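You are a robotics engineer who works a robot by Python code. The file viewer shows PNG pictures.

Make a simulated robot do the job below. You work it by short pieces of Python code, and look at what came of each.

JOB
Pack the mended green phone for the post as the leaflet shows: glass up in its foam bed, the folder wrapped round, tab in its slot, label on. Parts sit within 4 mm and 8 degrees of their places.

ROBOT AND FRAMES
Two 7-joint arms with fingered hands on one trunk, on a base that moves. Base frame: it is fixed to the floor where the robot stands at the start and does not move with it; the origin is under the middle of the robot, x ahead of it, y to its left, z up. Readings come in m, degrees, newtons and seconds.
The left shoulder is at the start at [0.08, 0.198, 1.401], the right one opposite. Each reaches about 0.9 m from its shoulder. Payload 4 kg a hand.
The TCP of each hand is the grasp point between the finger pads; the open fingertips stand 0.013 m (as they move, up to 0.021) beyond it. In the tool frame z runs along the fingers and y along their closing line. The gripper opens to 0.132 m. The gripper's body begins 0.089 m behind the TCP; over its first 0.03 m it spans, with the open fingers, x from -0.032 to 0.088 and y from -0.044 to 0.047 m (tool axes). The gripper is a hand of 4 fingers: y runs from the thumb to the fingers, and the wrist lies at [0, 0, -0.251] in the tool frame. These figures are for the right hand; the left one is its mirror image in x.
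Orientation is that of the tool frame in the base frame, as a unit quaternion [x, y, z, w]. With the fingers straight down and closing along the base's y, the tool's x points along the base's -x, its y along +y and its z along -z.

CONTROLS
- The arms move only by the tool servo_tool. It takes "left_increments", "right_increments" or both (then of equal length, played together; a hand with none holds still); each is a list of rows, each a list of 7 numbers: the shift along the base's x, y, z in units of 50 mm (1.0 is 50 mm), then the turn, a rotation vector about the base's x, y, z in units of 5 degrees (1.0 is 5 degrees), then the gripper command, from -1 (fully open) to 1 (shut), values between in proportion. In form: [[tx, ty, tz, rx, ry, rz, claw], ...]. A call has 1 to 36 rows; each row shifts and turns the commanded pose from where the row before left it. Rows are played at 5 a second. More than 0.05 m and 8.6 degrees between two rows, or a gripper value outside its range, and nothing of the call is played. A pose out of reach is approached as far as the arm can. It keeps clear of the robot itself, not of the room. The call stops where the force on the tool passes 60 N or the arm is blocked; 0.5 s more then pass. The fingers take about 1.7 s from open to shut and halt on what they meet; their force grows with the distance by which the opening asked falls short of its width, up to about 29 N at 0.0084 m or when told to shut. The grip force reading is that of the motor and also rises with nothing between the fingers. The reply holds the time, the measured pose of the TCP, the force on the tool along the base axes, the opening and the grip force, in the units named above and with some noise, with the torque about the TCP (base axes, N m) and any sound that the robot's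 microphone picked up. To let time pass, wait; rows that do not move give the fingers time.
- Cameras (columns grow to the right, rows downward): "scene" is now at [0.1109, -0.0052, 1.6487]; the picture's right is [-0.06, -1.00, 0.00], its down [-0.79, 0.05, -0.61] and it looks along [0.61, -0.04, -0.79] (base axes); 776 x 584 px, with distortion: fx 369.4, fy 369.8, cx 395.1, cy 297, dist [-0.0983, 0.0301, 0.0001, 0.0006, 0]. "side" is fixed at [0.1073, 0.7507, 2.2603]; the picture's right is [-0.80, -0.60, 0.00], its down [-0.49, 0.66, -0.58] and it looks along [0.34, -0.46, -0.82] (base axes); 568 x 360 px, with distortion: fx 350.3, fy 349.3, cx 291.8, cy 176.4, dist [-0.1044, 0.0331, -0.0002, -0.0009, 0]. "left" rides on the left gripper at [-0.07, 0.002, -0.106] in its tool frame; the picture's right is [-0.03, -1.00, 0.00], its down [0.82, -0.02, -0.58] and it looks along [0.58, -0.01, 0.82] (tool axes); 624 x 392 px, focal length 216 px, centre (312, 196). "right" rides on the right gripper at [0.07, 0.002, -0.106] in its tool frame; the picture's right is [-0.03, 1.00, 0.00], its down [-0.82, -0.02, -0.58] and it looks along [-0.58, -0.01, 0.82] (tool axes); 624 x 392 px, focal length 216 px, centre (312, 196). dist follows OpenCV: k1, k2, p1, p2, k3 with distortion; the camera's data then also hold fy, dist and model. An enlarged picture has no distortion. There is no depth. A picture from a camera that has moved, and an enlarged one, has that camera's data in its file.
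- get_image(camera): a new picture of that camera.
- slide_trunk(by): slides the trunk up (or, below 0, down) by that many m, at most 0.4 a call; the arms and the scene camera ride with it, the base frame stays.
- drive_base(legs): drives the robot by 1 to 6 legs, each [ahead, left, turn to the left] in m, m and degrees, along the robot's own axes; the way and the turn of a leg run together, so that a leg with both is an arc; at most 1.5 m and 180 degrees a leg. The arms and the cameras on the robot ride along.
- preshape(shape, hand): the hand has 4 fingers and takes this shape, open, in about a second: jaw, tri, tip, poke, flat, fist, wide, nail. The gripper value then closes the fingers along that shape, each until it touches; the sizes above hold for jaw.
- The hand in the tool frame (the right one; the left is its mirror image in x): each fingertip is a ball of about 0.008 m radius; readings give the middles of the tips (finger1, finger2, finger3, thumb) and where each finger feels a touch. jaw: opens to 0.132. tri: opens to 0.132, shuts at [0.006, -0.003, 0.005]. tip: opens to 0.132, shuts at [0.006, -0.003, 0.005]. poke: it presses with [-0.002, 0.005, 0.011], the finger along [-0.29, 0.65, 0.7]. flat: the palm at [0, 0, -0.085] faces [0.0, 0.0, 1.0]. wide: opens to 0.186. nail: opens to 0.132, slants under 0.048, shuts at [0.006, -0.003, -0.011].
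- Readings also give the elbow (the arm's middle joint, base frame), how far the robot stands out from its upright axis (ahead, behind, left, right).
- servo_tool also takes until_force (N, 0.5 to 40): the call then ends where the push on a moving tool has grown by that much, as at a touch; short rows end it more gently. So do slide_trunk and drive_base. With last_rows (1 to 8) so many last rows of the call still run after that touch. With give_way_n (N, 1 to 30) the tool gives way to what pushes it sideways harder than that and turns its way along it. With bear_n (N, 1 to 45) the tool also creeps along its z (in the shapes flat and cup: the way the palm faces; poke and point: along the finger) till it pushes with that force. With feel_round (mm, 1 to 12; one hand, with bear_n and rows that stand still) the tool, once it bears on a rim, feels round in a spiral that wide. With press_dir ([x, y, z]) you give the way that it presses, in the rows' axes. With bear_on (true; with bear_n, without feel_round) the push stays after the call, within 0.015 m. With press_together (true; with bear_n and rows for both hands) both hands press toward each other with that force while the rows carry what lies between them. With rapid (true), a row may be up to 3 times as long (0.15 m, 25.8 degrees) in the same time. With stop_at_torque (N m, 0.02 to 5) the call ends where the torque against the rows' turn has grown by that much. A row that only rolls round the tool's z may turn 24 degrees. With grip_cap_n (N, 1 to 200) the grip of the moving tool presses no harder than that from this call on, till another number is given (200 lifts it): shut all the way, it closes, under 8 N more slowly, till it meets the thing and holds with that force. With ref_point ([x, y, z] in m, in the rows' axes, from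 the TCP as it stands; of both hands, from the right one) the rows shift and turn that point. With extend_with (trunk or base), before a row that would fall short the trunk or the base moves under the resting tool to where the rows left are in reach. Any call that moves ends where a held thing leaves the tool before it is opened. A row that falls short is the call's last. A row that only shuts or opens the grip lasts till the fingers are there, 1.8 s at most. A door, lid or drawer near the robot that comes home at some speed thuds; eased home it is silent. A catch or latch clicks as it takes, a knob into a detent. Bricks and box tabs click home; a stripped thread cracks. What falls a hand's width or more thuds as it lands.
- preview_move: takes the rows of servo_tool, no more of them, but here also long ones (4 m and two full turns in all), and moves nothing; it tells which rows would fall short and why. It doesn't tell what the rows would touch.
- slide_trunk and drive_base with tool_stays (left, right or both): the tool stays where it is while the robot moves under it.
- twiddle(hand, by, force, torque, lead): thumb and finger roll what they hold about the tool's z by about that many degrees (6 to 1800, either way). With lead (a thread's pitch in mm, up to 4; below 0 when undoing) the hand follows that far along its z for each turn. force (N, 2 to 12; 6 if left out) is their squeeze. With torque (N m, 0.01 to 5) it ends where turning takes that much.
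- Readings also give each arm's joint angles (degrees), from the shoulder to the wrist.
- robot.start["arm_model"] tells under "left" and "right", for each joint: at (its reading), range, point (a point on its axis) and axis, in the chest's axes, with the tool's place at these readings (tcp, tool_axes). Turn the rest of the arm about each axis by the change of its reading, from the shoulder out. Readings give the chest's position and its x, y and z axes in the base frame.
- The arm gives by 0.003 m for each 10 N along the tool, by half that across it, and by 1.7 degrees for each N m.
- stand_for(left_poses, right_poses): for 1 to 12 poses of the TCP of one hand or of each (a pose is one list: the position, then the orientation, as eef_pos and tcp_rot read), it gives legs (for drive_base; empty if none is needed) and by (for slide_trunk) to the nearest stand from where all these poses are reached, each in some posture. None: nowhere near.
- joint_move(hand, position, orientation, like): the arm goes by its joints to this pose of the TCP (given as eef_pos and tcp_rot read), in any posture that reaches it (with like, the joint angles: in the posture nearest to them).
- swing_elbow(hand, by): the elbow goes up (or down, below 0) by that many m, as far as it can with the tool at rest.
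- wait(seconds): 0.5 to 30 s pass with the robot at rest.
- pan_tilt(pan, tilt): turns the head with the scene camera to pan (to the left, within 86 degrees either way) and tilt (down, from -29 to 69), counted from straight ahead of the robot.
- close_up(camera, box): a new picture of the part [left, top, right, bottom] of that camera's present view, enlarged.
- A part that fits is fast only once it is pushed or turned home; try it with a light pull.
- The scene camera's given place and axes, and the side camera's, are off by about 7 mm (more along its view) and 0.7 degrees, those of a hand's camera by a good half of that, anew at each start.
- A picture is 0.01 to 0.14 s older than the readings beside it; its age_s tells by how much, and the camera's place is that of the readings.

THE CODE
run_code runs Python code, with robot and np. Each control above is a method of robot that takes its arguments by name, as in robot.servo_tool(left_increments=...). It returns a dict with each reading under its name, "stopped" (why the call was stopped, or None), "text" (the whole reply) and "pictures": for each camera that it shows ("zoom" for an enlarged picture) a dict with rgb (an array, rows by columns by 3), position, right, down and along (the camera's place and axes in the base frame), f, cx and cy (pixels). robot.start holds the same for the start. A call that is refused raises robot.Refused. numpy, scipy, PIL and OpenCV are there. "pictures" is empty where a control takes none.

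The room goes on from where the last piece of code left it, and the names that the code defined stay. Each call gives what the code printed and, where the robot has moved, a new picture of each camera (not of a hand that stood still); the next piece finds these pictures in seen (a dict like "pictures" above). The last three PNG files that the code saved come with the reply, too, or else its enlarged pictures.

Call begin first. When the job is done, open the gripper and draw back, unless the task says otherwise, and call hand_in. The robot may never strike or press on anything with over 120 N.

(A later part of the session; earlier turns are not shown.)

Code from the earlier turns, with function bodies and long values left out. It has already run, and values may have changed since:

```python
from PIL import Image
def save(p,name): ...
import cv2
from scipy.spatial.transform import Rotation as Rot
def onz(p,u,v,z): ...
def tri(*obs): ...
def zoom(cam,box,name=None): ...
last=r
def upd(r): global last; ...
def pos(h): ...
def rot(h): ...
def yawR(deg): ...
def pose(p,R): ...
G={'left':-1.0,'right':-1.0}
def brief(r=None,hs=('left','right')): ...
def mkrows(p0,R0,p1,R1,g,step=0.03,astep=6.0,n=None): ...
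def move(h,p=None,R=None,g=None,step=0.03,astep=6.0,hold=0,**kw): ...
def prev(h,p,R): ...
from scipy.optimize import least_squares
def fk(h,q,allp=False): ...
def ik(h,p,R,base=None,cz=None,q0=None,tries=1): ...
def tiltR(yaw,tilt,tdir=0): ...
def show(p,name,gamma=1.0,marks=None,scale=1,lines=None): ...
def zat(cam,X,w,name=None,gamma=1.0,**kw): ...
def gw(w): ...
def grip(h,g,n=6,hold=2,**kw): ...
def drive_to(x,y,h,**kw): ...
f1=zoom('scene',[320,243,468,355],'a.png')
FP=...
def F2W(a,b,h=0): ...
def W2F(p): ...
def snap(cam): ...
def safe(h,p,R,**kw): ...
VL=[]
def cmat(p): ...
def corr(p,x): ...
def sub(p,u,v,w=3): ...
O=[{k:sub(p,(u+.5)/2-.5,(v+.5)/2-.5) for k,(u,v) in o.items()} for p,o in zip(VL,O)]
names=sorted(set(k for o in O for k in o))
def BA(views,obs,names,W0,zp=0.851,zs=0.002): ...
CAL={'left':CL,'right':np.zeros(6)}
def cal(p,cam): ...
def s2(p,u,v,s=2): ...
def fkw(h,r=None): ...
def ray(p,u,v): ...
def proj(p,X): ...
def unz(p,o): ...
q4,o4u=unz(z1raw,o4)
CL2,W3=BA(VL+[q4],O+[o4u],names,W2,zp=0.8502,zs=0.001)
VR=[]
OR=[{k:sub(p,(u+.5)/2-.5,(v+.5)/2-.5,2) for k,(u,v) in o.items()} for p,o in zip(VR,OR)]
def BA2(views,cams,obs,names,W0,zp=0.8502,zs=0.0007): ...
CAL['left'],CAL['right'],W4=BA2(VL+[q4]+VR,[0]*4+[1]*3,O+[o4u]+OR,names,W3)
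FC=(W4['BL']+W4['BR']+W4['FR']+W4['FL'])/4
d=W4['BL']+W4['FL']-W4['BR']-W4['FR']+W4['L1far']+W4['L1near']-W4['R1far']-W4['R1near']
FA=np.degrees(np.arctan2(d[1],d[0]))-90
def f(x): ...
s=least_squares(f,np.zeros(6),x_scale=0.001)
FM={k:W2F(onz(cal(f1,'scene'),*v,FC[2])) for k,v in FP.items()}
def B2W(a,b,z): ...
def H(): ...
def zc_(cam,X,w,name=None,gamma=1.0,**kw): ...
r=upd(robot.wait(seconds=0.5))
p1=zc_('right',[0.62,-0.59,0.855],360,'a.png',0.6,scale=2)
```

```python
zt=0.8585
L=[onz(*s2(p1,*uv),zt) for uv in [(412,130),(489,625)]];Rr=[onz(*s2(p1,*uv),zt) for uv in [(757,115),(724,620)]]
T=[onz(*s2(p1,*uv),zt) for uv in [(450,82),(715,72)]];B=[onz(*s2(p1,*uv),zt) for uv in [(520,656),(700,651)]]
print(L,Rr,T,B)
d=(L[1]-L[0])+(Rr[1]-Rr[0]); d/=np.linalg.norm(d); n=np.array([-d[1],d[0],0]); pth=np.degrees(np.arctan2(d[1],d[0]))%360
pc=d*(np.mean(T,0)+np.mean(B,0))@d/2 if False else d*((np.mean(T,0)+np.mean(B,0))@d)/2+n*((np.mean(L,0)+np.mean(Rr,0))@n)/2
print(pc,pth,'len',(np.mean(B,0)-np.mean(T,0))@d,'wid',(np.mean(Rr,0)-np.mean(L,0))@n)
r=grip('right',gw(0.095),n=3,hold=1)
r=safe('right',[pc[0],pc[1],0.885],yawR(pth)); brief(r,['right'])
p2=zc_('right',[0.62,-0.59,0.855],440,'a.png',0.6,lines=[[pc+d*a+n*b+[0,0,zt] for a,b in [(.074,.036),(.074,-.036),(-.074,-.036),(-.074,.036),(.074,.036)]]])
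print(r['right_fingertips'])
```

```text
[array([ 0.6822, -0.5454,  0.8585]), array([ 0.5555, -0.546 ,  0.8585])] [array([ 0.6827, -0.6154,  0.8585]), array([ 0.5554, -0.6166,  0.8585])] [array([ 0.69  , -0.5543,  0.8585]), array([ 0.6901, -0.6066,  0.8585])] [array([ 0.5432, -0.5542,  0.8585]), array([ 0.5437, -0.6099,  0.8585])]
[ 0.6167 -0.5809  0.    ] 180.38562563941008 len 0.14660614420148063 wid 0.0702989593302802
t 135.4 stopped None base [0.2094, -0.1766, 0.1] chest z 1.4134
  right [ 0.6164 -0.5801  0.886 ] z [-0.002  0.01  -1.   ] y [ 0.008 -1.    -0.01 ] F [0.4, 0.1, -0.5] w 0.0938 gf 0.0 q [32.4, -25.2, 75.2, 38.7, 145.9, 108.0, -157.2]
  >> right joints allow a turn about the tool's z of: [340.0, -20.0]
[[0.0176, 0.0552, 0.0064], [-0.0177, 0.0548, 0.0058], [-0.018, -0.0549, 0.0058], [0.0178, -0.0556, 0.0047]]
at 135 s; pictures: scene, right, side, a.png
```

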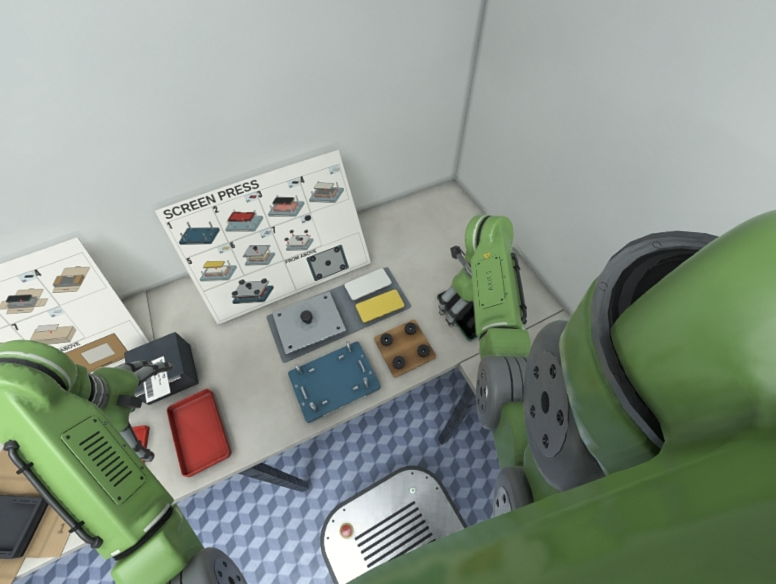

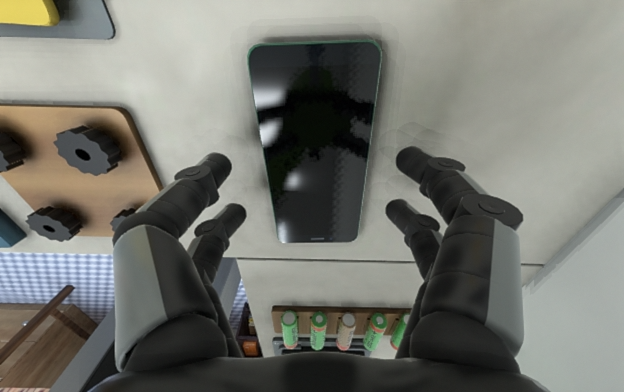

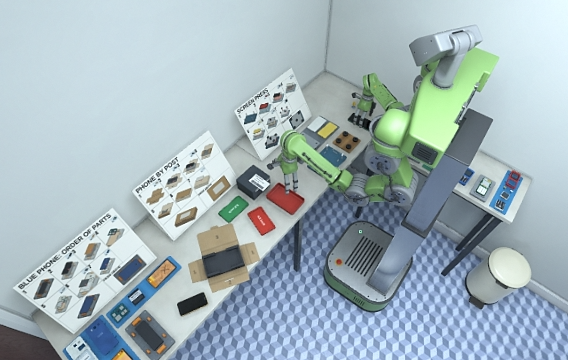

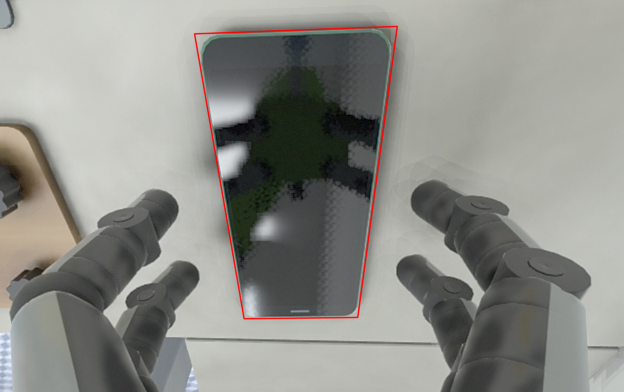

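```python
r=grip('right',gw(0.085),n=2,hold=1)
r=move('right',[pc[0],pc[1],0.870],yawR(pth),step=0.008); brief(r,['right'])
r=move('right',[pc[0],pc[1],0.855],yawR(pth),step=0.0015,until_force=2); brief(r,['right']); print(r['right_fingertips'])
```

```text
t 137.6 stopped None base [0.2093, -0.1766, 0.1] chest z 1.4134
  right [ 0.6177 -0.5806  0.8687] z [ 0.    -0.002 -1.   ] y [ 0.01  -1.     0.002] F [-0.2, -0.5, 0.3] w 0.084 gf 0.0 q [32.2, -24.0, 72.2, 38.6, 147.0, 104.7, -155.3]
  >> right joints allow a turn about the tool's z of: [330.0, -20.0]
t 139.2 stopped stopped in row 6 (right hand): the force on the tool changed by as much as was asked; the commanded pose now lies on the row's line, as far along as the tool got base [0.2093, -0.1766, 0.1] chest z 1.4133
  right [ 0.6166 -0.582   0.8645] z [ 0.    -0.002 -1.   ] y [ 0.01  -1.     0.002] F [0.9, 0.2, 0.5] w 0.0836 gf 0.2 q [32.3, -23.5, 71.3, 38.4, 147.4, 103.9, -155.1]
  >> right joints allow a turn about the tool's z of: [330.0, -20.0] | stopped in row 6 (right hand): the force on the tool changed by as much as was asked; the commanded pose now lies on the row's line, as far along as the tool got
[[0.0185, 0.0513, 0.0055], [-0.0181, 0.0517, 0.0046], [-0.0178, -0.0509, 0.0049], [0.0176, -0.05, 0.0049]]
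at 139 s; pictures: scene, right, side
```

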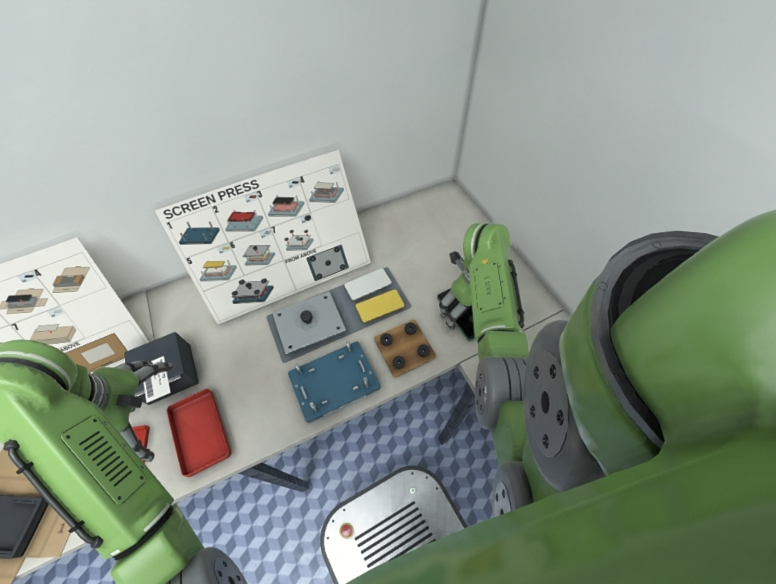

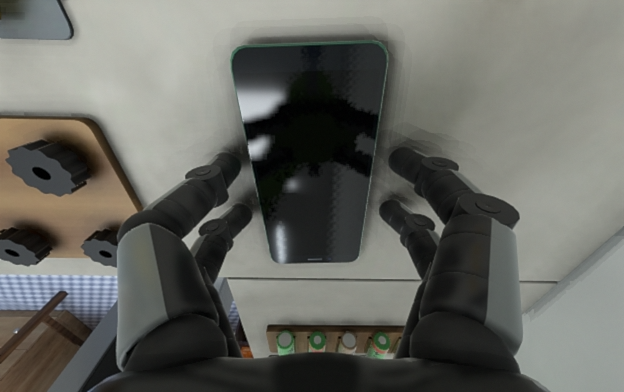

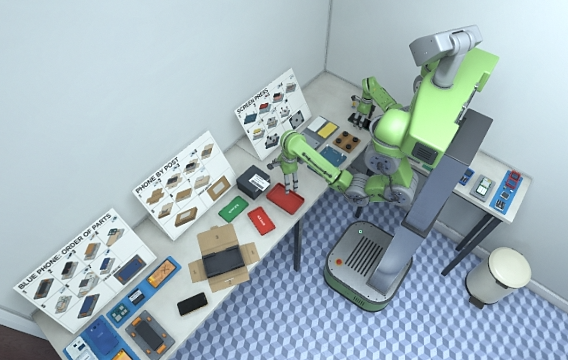

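```python
r=move('right',[pc[0],pc[1],0.858],yawR(pth),step=0.001,until_force=4); brief(r,['right']); r=upd(robot.wait(seconds=0.6)); brief(r,['right']); print(r['right_fingertips'],r['right_moment'])
```

```text
t 140.5 stopped stopped in row 4 (right hand): the force on the tool changed by as much as was asked; the commanded pose now lies on the row's line, as far along as the tool got base [0.2094, -0.1766, 0.1] chest z 1.4126
  right [ 0.6168 -0.5815  0.8644] z [ 0.    -0.002 -1.   ] y [ 0.    -1.     0.002] F [0.8, -0.1, 0.5] w 0.085 gf 0.0 q [32.2, -23.4, 71.3, 38.4, 147.3, 104.0, -154.6]
  >> right joints allow a turn about the tool's z of: [330.0, -20.0] | stopped in row 4 (right hand): the force on the tool changed by as much as was asked; the commanded pose now lies on the row's line, as far along as the tool got
t 141.1 stopped None base [0.2094, -0.1766, 0.1] chest z 1.4127
  right [ 0.6167 -0.5815  0.8645] z [ 0.002 -0.002 -1.   ] y [-0.    -1.     0.002] F [0.8, 0.0, 0.6] w 0.0857 gf 0.1 q [32.2, -23.4, 71.2, 38.4, 147.4, 104.0, -154.6]
[[0.0181, 0.0507, 0.0064], [-0.0181, 0.0517, 0.0046], [-0.0178, -0.0509, 0.0049], [0.0176, -0.05, 0.0049]] [0.0, -0.02, -0.01]
at 141 s; pictures: scene, side
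```

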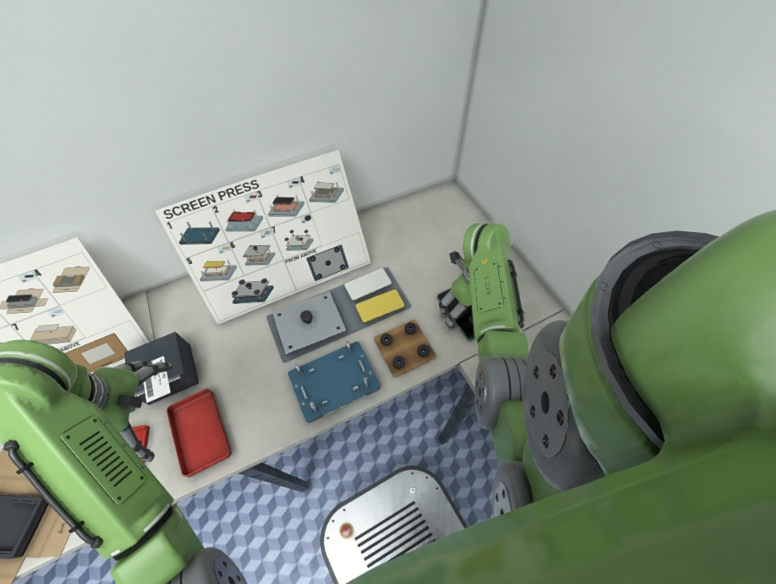

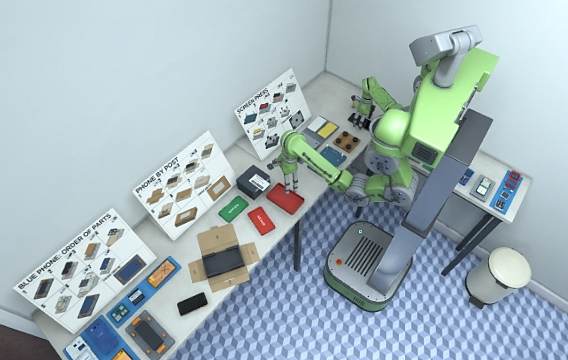

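```python
r=grip('right',gw(0.058),n=8,hold=2,grip_cap_n=12,bear_n=2); brief(r,['right']); print(r['right_fingertips'])
r=move('right',pos('right')+[0,0,0.008],step=0.002,hold=3); brief(r,['right']); print(r['right_fingertips'])
p3=zc_('right',[0.62,-0.58,0.86],440,'a.png',0.6,scale=2)
```

```text
t 143.9 stopped None base [0.2093, -0.1766, 0.1] chest z 1.4122
  right [ 0.6174 -0.582   0.8645] z [ 0.002 -0.002 -1.   ] y [-0.    -1.     0.002] F [0.5, -0.1, 2.1] w 0.0647 gf 12.1 q [32.3, -23.3, 71.1, 38.4, 147.4, 103.9, -154.6]
  >> right_touch: [[0.0181, 0.035, 0.006], [-0.0179, 0.0357, 0.0057], [-0.0177, -0.0355, 0.0057], [0.0173, -0.0367, 0.0064]] | right joints allow a turn about the tool's z of: [330.0, -20.0]
[[0.0181, 0.0412, 0.0045], [-0.0178, 0.0411, 0.0053], [-0.0178, -0.0402, 0.0057], [0.0177, -0.0411, 0.0048]]
t 145.4 stopped None base [0.2094, -0.1766, 0.1] chest z 1.4132
  right [ 0.6169 -0.5814  0.8714] z [ 0.  0. -1.] y [ 0. -1.  0.] F [0.1, -0.4, -1.5] w 0.0646 gf 12.1 q [32.3, -24.1, 72.5, 38.9, 146.7, 105.3, -155.2]
  >> right_touch: [[0.0184, 0.0347, 0.0067], [-0.0179, 0.0365, 0.0058], [-0.0186, -0.0349, 0.0064], [0.0184, -0.0359, 0.0058]] | right joints allow a turn about the tool's z of: [340.0, -20.0]
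[[0.0181, 0.0412, 0.0045], [-0.0178, 0.0411, 0.0053], [-0.0178, -0.0402, 0.0057], [0.0177, -0.0411, 0.0048]]
at 145 s; pictures: scene, right, side, a.png
```

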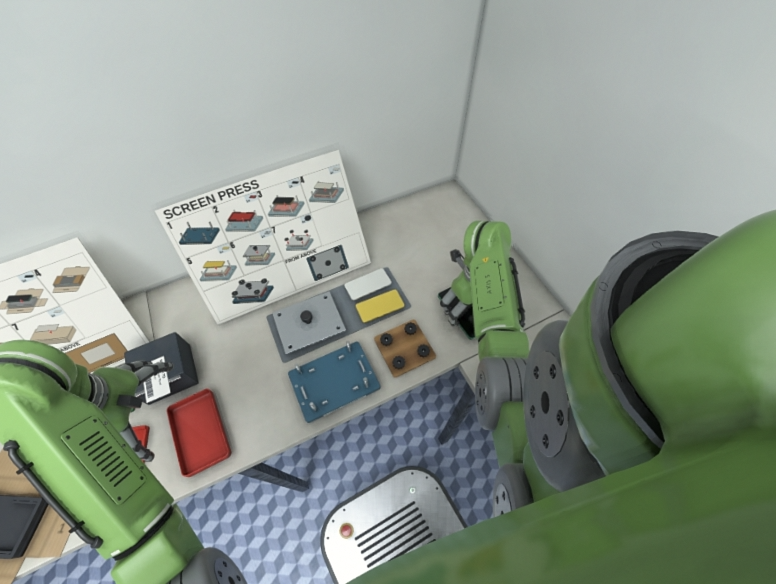

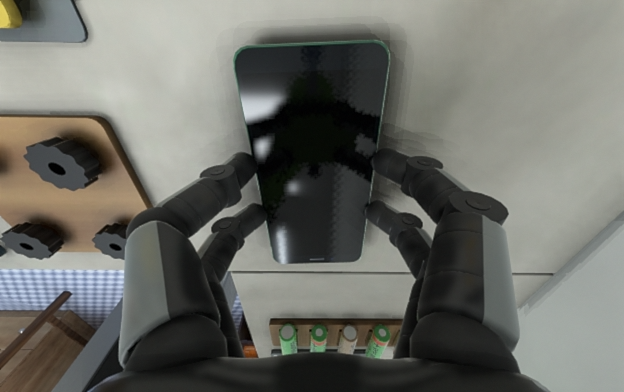

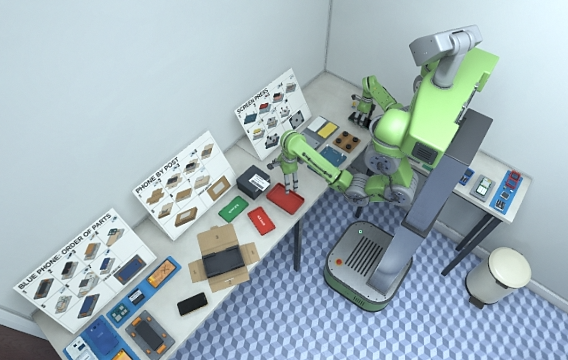

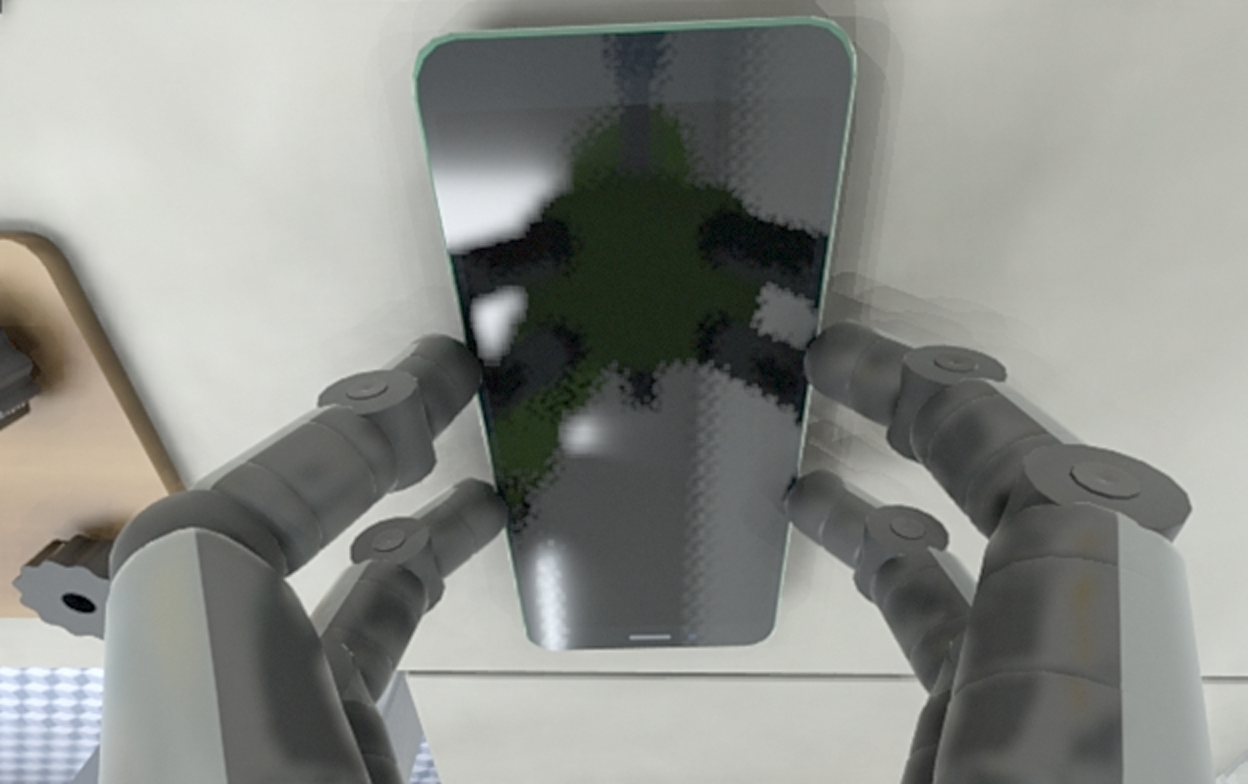

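```python
i0=snap('right')['rgb']
r=upd(robot.wait(seconds=8))
g=G['right']
r=upd(robot.servo_tool(right_increments=[[0,0.4,0.2,0,0,0,g],[0,-0.4,-0.2,0,0,0,g],[-0.4,0,0.2,0,0,0,g],[0.4,0,-0.2,0,0,0,g],[0]*6+[g],[0]*6+[g]]))
r=upd(robot.wait(seconds=2)); brief(r,['right']); print(r['right_fingertips'])
i1=snap('right')['rgb']
Image.fromarray(np.hstack([cv2.resize(i[20:290,210:420],None,fx=3,fy=3,interpolation=cv2.INTER_CUBIC) for i in (i0,i1)])).save('a.png')
def edges(i):
    c=i.mean(2)[:,305:325].mean(1); g=np.abs(np.diff(c)); 
    o=[]
    for lo,hi in((30,55),(255,270)):
        k=lo+np.argmax(g[lo:hi]); w=g[k-2:k+3]; o.append(round(float((w*np.arange(k-2,k+3)).sum()/w.sum()),2))
    return o
print(edges(i0),edges(i1))
```

```text
t 157.2 stopped None base [0.2093, -0.1766, 0.1] chest z 1.4132
  right [ 0.6178 -0.5812  0.8736] z [ 0.  0. -1.] y [ 0. -1.  0.] F [-0.2, 0.3, -1.0] w 0.0646 gf 12.0 q [32.2, -24.1, 72.4, 39.2, 146.6, 105.7, -155.3]
  >> right_touch: [[0.0187, 0.035, 0.0064], [-0.018, 0.0356, 0.0052], [-0.0186, -0.0352, 0.0058], [0.0175, -0.0357, 0.0079]]
[[0.0181, 0.0412, 0.0045], [-0.0178, 0.0411, 0.0053], [-0.0178, -0.0402, 0.0057], [0.0177, -0.0411, 0.0048]]
[44.01, 261.7] [44.03, 261.74]
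at 157 s; pictures: scene, side, a.png
```

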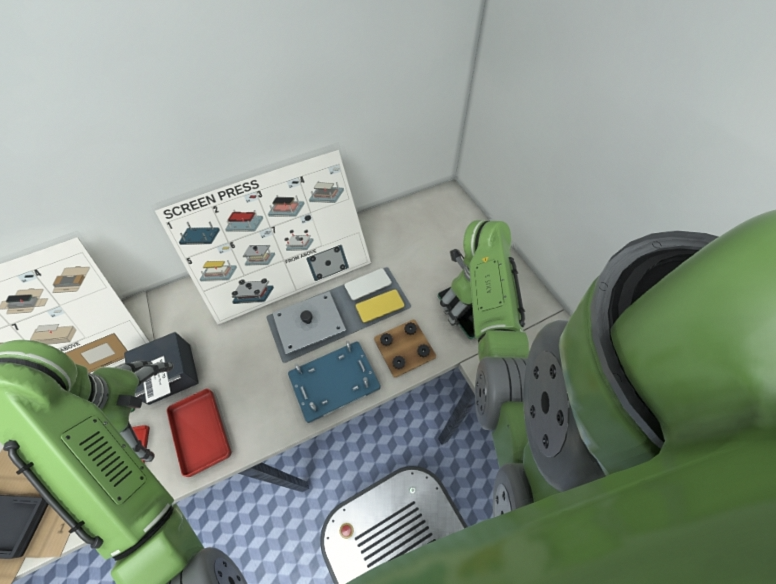

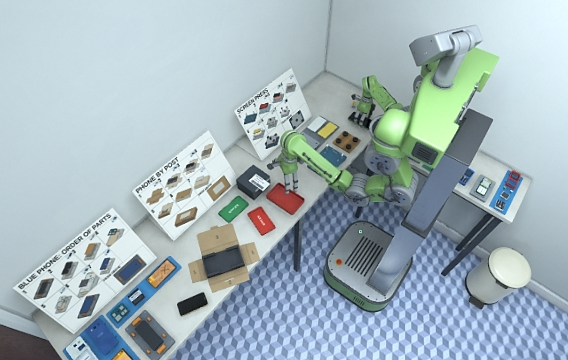

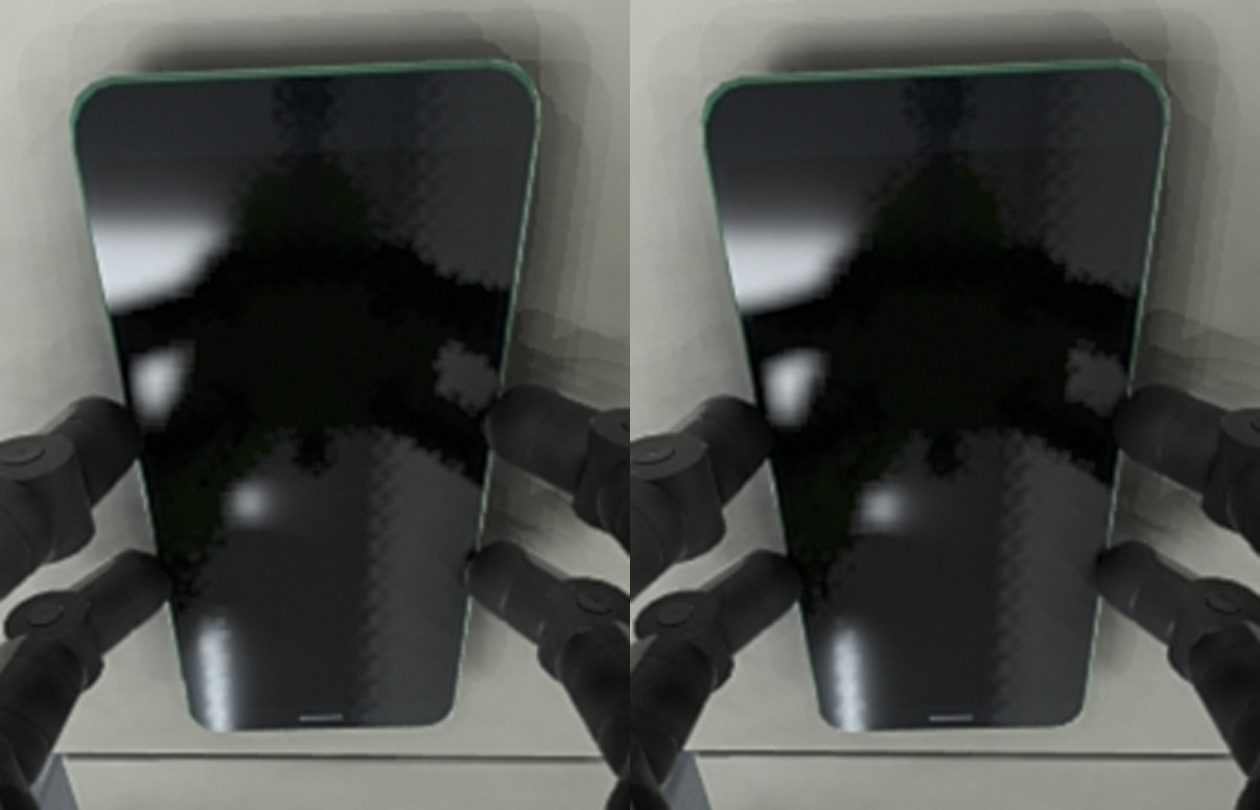

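```python
r=move('right',pos('right')+[0,0,0.09],yawR(pth),step=0.012)
r=safe('right',[0.66,-0.46,0.98],yawR(120),step=0.02,astep=4)
r=safe('right',[0.67,-0.36,0.98],yawR(FA+90),step=0.02,astep=4); brief(r,['right'])
r=drive_to(0.19,0.64,0); brief(r)
r=upd(robot.pan_tilt(pan=-15,tilt=60))
print(edges(snap('right')['rgb']))
```

```text
t 166.5 stopped None base [0.2093, -0.1766, 0.1] chest z 1.4124
  right [ 0.6684 -0.3595  0.9818] z [-0.004 -0.005 -1.   ] y [-0.848  0.53   0.001] F [-0.9, -0.2, 0.7] w 0.0582 gf 0.1 q [-2.9, -21.9, 66.2, 65.8, 123.6, 142.8, -21.1]
  >> right joints allow a turn about the tool's z of: [210.0, -160.0]
t 171.5 stopped None base [0.186, 0.6363, 0.2] chest z 1.4127
  left [0.6271 0.8977 1.0489] z [ 0.177  0.001 -0.984] y [-0.856  0.494 -0.153] F [-0.7, 0.0, 0.6] w 0.132 gf 0.2 q [11.4, -32.2, 71.0, 83.9, 122.3, 147.7, -100.0]
  right [0.6487 0.4565 0.9791] z [-0.006 -0.006 -1.   ] y [-0.849  0.529  0.002] F [0.5, -0.3, -0.5] w 0.0582 gf 0.1 q [-2.7, -21.8, 66.1, 65.7, 123.7, 142.7, -21.2]
[32.81, 267.26]
at 173 s; pictures: scene, right, left, side
```

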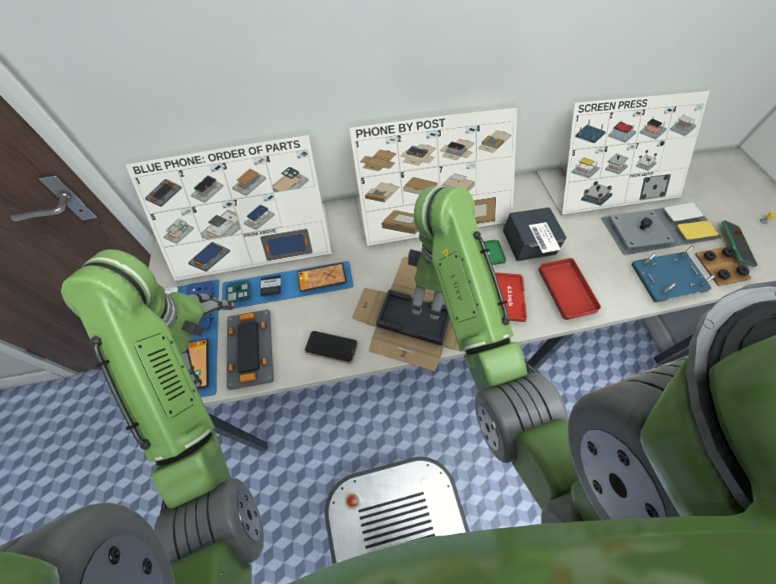

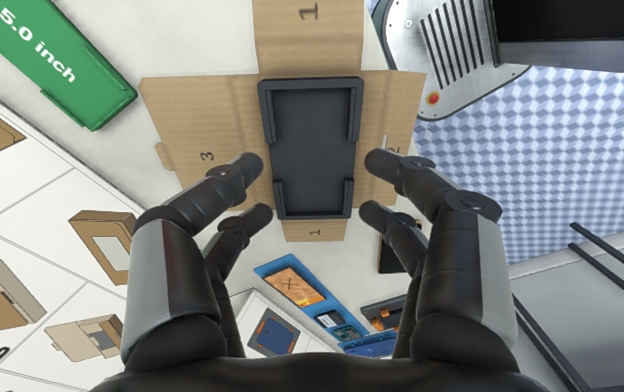

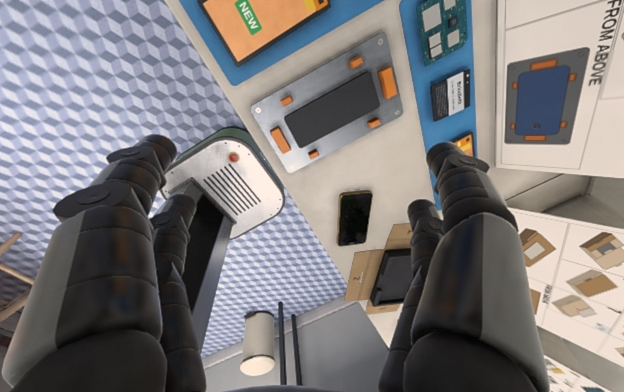

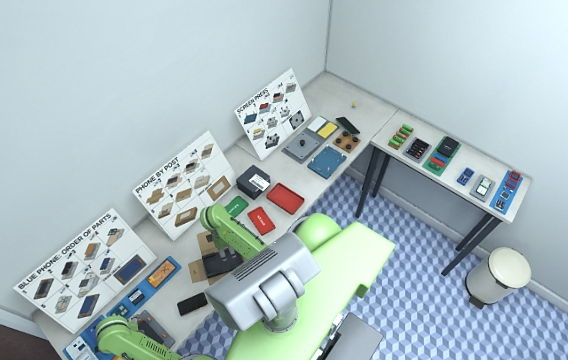

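```python
r=grip('right',-1,n=2,hold=0)
r=move('right',pos('right')+[0,0,0.03])
r=drive_to(0.20,-0.10,0); brief(r)
r=safe('right',[0.52,-0.18,1.02],yawR(60))
r=upd(robot.pan_tilt(pan=-45,tilt=58))
d1=zc_('scene',[0.63,-0.5,0.86],130,'a.png',0.7,scale=1.5)
d2=zc_('side',[0.63,-0.5,0.86],70,'b.png',0.7,scale=1.5)
```

```text
t 179.8 stopped None base [0.2045, -0.0995, 0.4] chest z 1.4146
  left [0.641  0.1642 1.0479] z [ 0.179 -0.002 -0.984] y [-0.855  0.494 -0.156] F [0.4, -0.1, 0.1] w 0.132 gf 0.0 q [11.4, -32.3, 71.0, 83.9, 122.3, 147.7, -99.9]
  right [ 0.6626 -0.2787  1.0113] z [-0.005 -0.007 -1.   ] y [-0.849  0.529  0.   ] F [0.0, -0.8, -0.1] w 0.1321 gf 0.1 q [-2.6, -23.3, 73.1, 63.0, 118.9, 148.8, -26.2]
at 183 s; pictures: scene, right, left, side, a.png, b.png
```

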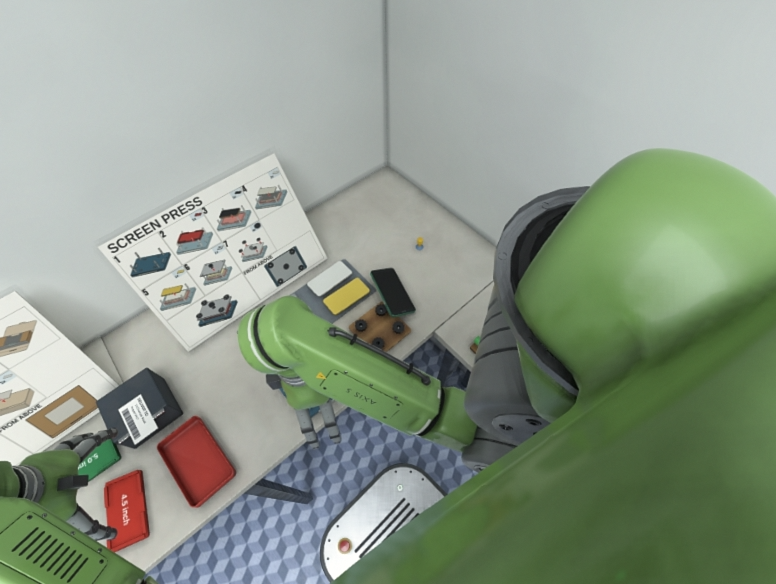

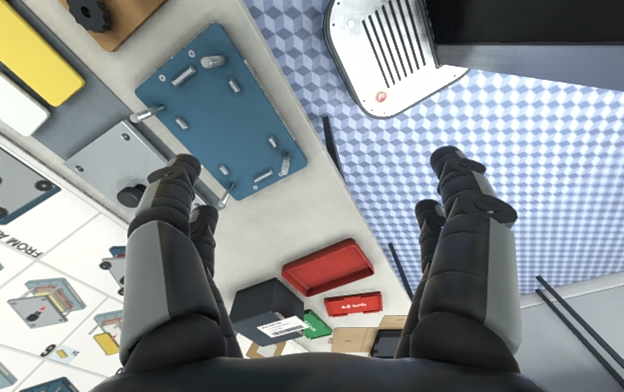

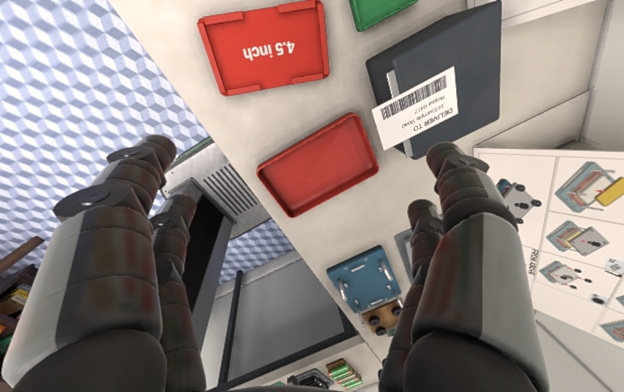

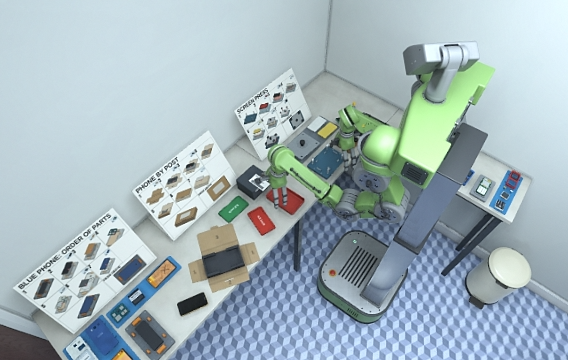

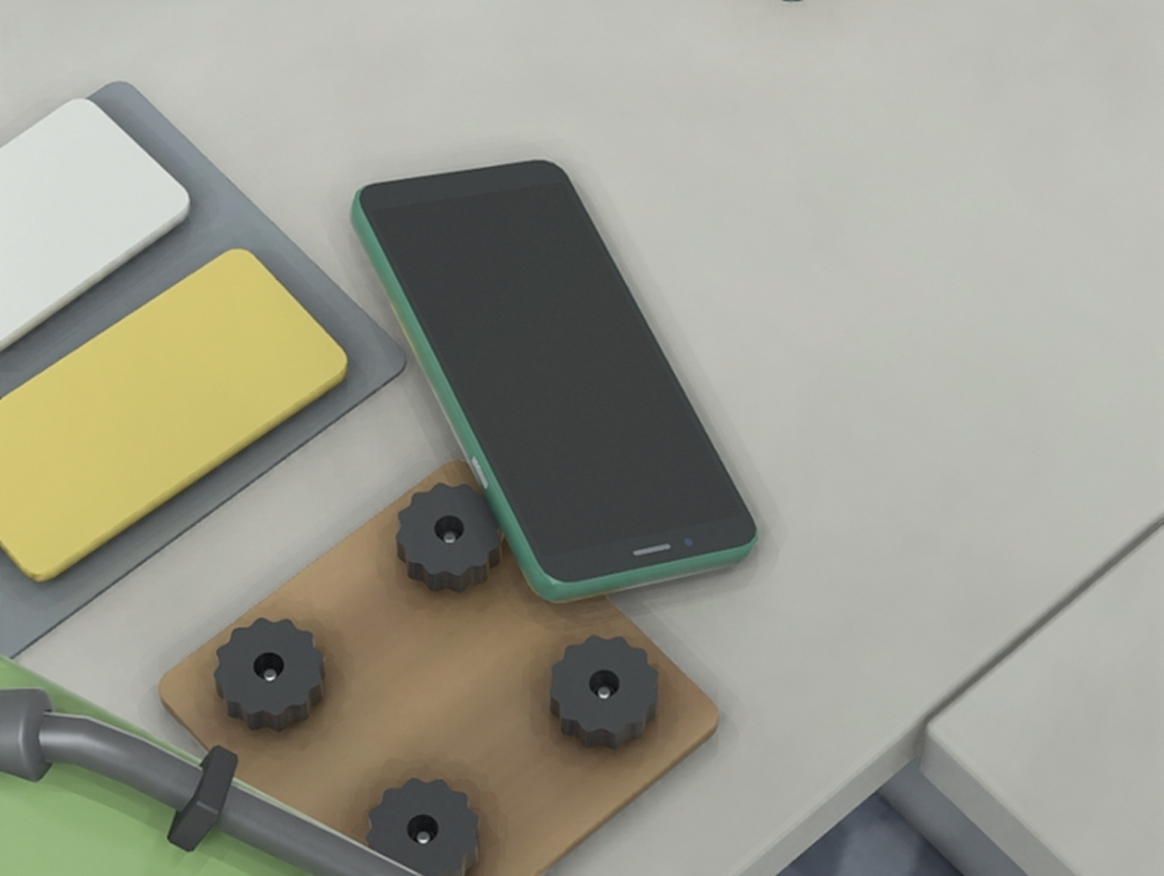

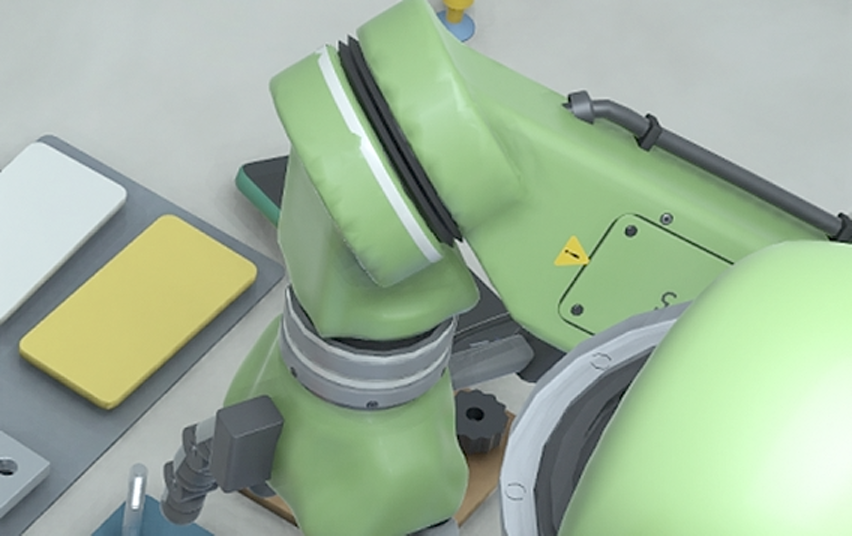

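```python
def safe(h,p,R,**kw):
    t=prev(h,p,R)
    if not t.startswith('every'):
        print('NOT MOVED:',t.split('\n')[0]); raise RuntimeError('reach')
    r=move(h,p,R,**kw)
    if r['stopped'] and 'as was asked' not in r['stopped']:
        brief(r); raise RuntimeError('stopped')
    return r
r=drive_to(0.20,-0.17,0)
r=safe('right',[0.66,-0.40,0.99],yawR(70))
r=safe('right',[0.66,-0.56,0.94],yawR(70)); r=upd(robot.wait(seconds=0.5)); brief(r,['right'])
e1=zc_('right',[0.655,-0.52,0.86],300,'a.png',0.6,scale=2)
r=safe('right',[0.655,-0.53,0.93],yawR(160)); r=upd(robot.wait(seconds=0.5)); brief(r,['right'])
e2=zc_('right',[0.655,-0.52,0.86],360,'b.png',0.6,scale=2)
```

```text
t 188.7 stopped None base [0.1971, -0.1708, -0.2] chest z 1.4169
  right [ 0.6626 -0.562   0.9394] z [ 0.009  0.001 -1.   ] y [-0.942  0.336 -0.008] F [0.0, 0.1, 0.1] w 0.1321 gf 0.0 q [26.7, -9.8, 58.2, 53.1, 135.8, 126.0, -51.6]
t 192.5 stopped None base [0.1971, -0.1708, -0.2] chest z 1.4201
  right [ 0.6525 -0.5295  0.9315] z [ 0.005 -0.005 -1.   ] y [-0.343 -0.939  0.003] F [0.1, -1.4, 0.1] w 0.1321 gf 0.1 q [22.9, -18.5, 69.6, 45.6, 139.7, 118.7, -133.2]
at 193 s; pictures: scene, right, left, side, a.png, b.png
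```

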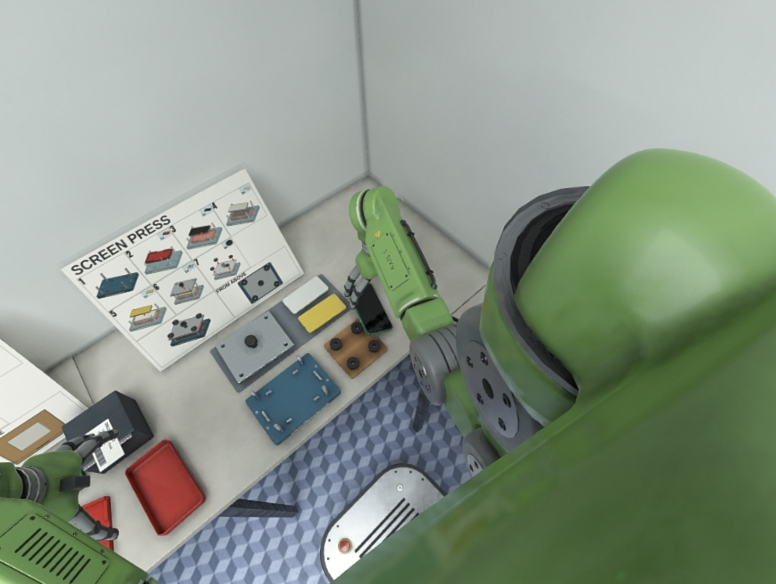

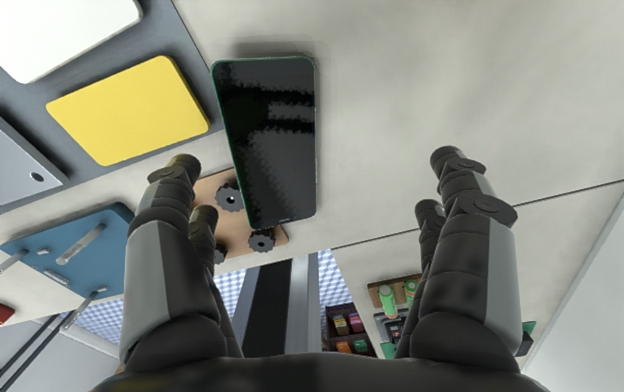

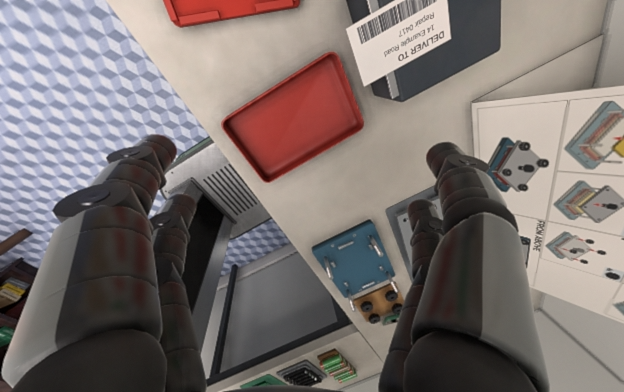

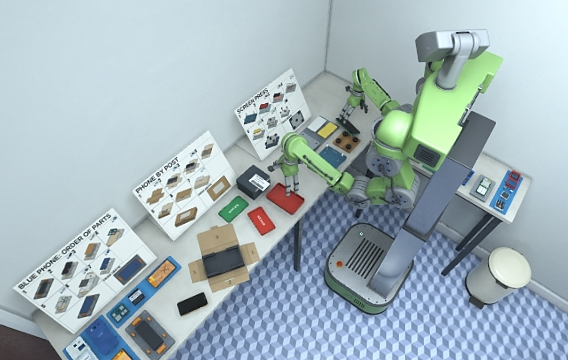

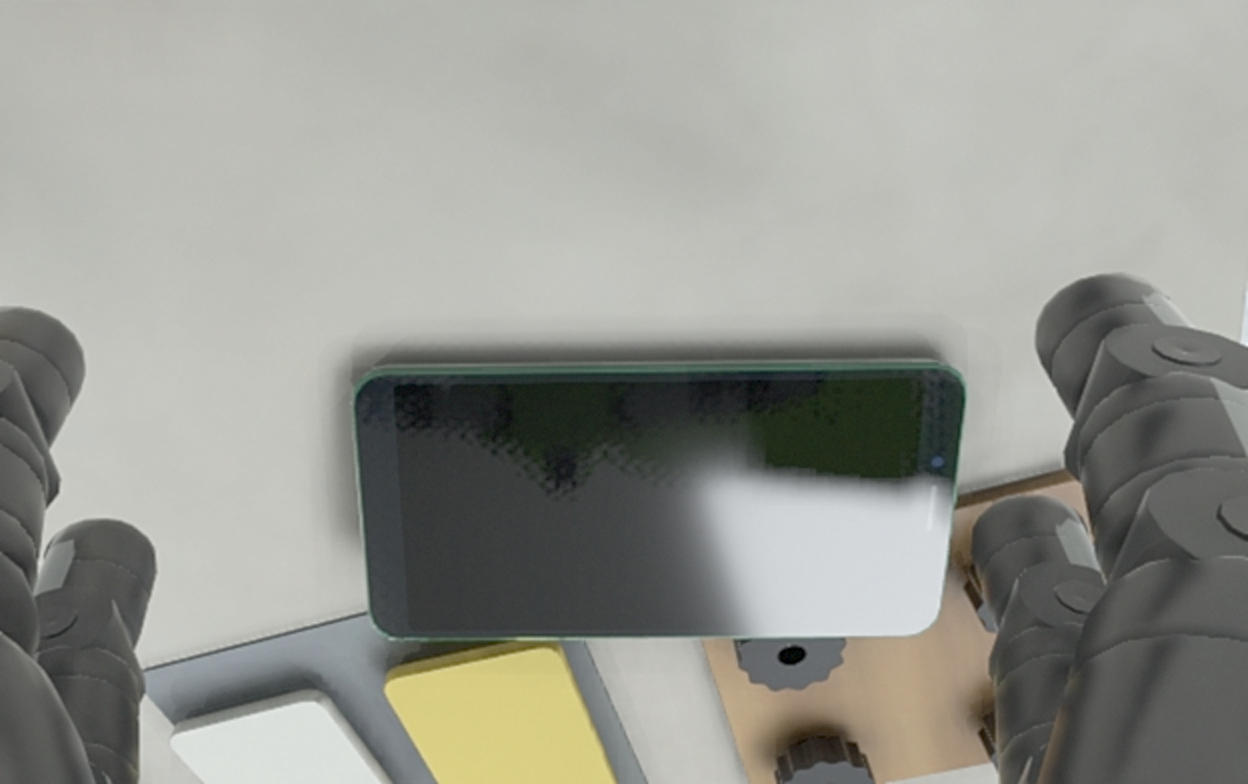

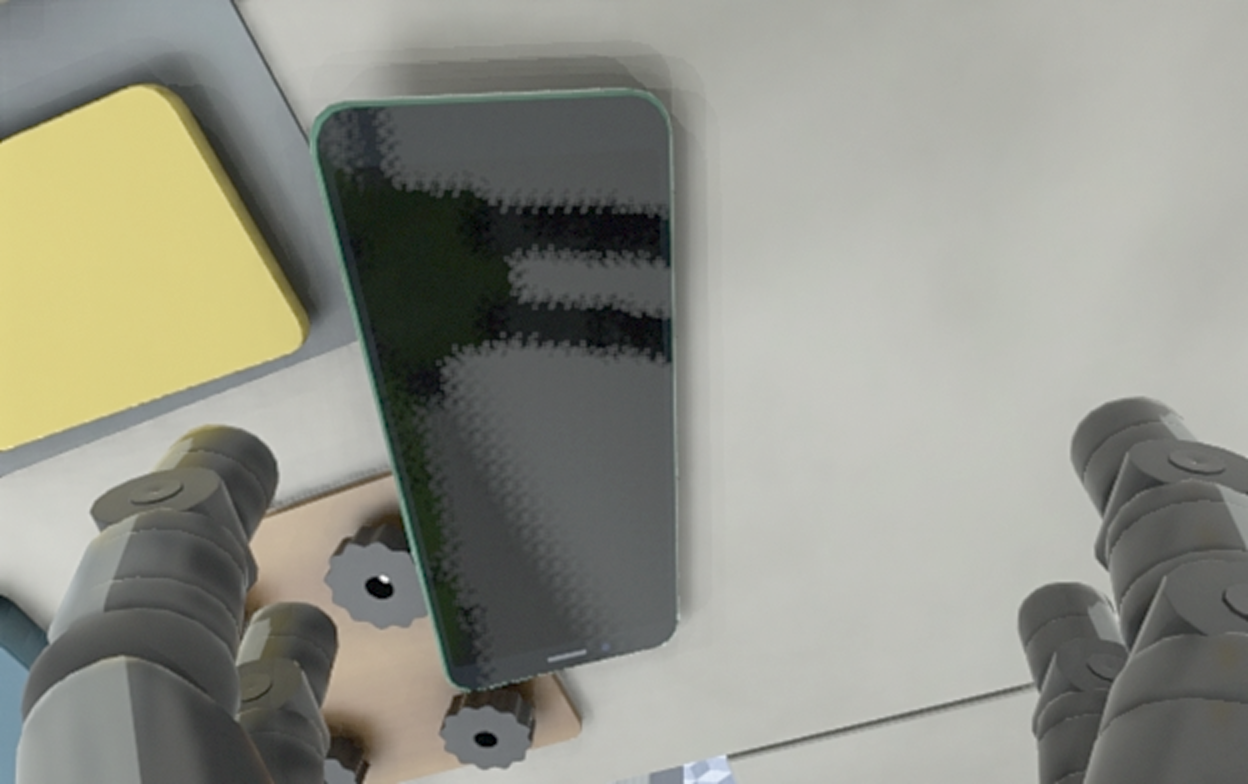

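```python
def fitrect(obs,x0,L,Wd,freeLW=False):
    # obs: (pic,u,v,edge) edge in '+x','-x','+y','-y' of the rectangle frame
    def f(x):
        R=Rot.from_euler('ZYX',x[3:6],degrees=True).as_matrix(); res=[]
        l,w=(x[6],x[7]) if freeLW else (L,Wd)
        for p,u,v,e in obs:
            o,d=ray(p,u,v); o=R.T@(o-x[:3]); d=R.T@d; X=o-d*o[2]/d[2]
            s=1 if e[0]=='+' else -1
            res.append(1000*(s*X[0]-l/2 if e[1]=='x' else s*X[1]-w/2))
        return np.array(res)
    s=least_squares(f,np.r_[x0,L,Wd] if freeLW else x0,x_scale=[.001]*3+[1]*3+([.001]*2 if freeLW else []))
    print('fit',s.x,'res',s.fun.round(1)); return s.x
ob=[(*s2(e1,*uv),e) for uv,e in [((400,377),'+y'),((930,372),'+y'),((410,634),'-y'),((900,634),'-y'),((358,420),'-x'),((372,600),'-x'),((962,410),'+x'),((941,600),'+x')]]
ob+=[(*s2(e2,*uv),e) for uv,e in [((350,108),'-x'),((630,96),'-x'),((319,160),'-y'),((448,665),'-y'),((669,140),'+y'),((677,615),'+y'),((480,688),'+x'),((655,648),'+x')]]
x=fitrect(ob,[0.66,-0.51,0.87,160,0,-15],0.145,0.069,True)
PR=Rot.from_euler('ZYX',x[3:6],degrees=True); PC=x[:3]
for a,b in [(.073,.035),(.073,-.035),(-.073,.035),(-.073,-.035)]: print(a,b,PC+PR.apply([a,b,0]))
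k,_=tri(s2(e1,791,655),s2(e2,379,586)); print('knob',k,PR.inv().apply(k-PC))
print('board corner',onz(*s2(e1,706,645),0.856), onz(*s2(e2,581,722),0.856), 'yellow',PR.inv().apply(onz(*s2(e2,308,335),0.858)-PC))
```

```text
fit [  0.6585  -0.4965   0.8685 159.8587  -0.7241 -17.3858   0.1442   0.0682] res [-0.2 -0.3 -0.3 -0.2 -0.2 -0.1 -0.5  0.4  0.2  0.1  0.5  0.   0.6 -0.1  0.2 -0.1]
0.073 0.035 [ 0.5784 -0.5027  0.859 ]
0.073 -0.035 [ 0.6016 -0.4401  0.8799]
-0.073 0.035 [ 0.7154 -0.553   0.8571]
-0.073 -0.035 [ 0.7387 -0.4903  0.8781]
knob [ 0.6382 -0.4359  0.8698] [ 0.04   -0.0479 -0.0142]
board corner [ 0.6611 -0.4341  0.856 ] [ 0.5563 -0.4575  0.856 ] yellow [-0.026 -0.049 -0.026]
at 193 s; pictures: none, as the robot has not moved
```

```python
KA,_=tri(s2(e1,791,655),s2(e2,379,586)); print(KA,_)
KB=onz(*s2(e2,486,739),KA[2]); print(KB)
for n,uv in dict(A=(449,529),B=(604,684),C=(268,666),D=(422,829)).items(): print(n,onz(*s2(d1,*uv,1.5),KA[2]))
print('knob radius',np.linalg.norm(onz(*s2(e2,326,580),KA[2])-KA), np.linalg.norm(onz(*s2(e2,440,735),KA[2])-KB))
```

```text
[ 0.6382 -0.4359  0.8698] [0.0002, 0.0002]
[ 0.5732 -0.4329  0.8698]
A [ 0.6391 -0.439   0.8698]
B [ 0.575  -0.436   0.8698]
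C [ 0.6421 -0.375   0.8698]
D [ 0.578  -0.3721  0.8698]
knob radius 0.014429305230649772 0.014718476501626934
at 193 s; pictures: none, as the robot has not moved
```

```python
yaw=159.9; ux=np.array([np.cos(np.radians(yaw)),np.sin(np.radians(yaw)),0]); us=np.array([-ux[1],ux[0],0])
RG=Rot.from_rotvec(np.radians(-11)*ux)*yawR(yaw); print(RG.as_matrix().T.round(3),us)
gp=np.r_[PC[:2],0]-0.001*ux
r=grip('right',gw(0.086),n=3,hold=1)
r=safe('right',gp+[0,0,0.905],RG,step=0.015); r=move('right',gp+[0,0,0.885],RG,step=0.008,until_force=3); brief(r,['right'])
r=move('right',gp+[0,0,0.866],RG,step=0.0015,until_force=2.5); brief(r,['right']); print(r['right_fingertips'])
p3=zc_('right',gp+[0,0,0.865],440,'a.png',0.6,scale=2)
```

```text
[[ 0.939 -0.344  0.   ]
 [-0.337 -0.922 -0.191]
 [ 0.066  0.179 -0.982]] [-0.3437 -0.9391  0.    ]
t 197.9 stopped None base [0.1971, -0.1708, -0.2] chest z 1.4201
  right [ 0.659  -0.4981  0.8853] z [ 0.068  0.178 -0.982] y [-0.338 -0.922 -0.191] F [-0.2, 0.0, 0.0] w 0.0847 gf 0.0 q [25.4, -15.9, 60.8, 45.7, 154.8, 111.4, -131.7]
  >> right joints allow a turn about the tool's z of: [310.0, -40.0]
t 200.3 stopped stopped in row 9 (right hand): the force on the tool changed by as much as was asked; the commanded pose now lies on the row's line, as far along as the tool got base [0.1971, -0.1708, -0.2] chest z 1.42
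  right [ 0.6584 -0.4971  0.8753] z [ 0.066  0.18  -0.981] y [-0.338 -0.921 -0.192] F [-0.2, 0.6, 0.1] w 0.0846 gf 0.0 q [25.3, -15.1, 59.1, 45.3, 155.7, 109.6, -130.9]
  >> right joints allow a turn about the tool's z of: [310.0, -40.0] | stopped in row 9 (right hand): the force on the tool changed by as much as was asked; the commanded pose now lies on the row's line, as far along as the tool got
[[0.0182, 0.0509, 0.0051], [-0.0183, 0.0518, 0.0043], [-0.0183, -0.051, 0.0045], [0.0177, -0.0514, 0.0051]]
at 200 s; pictures: scene, right, side, a.png
```

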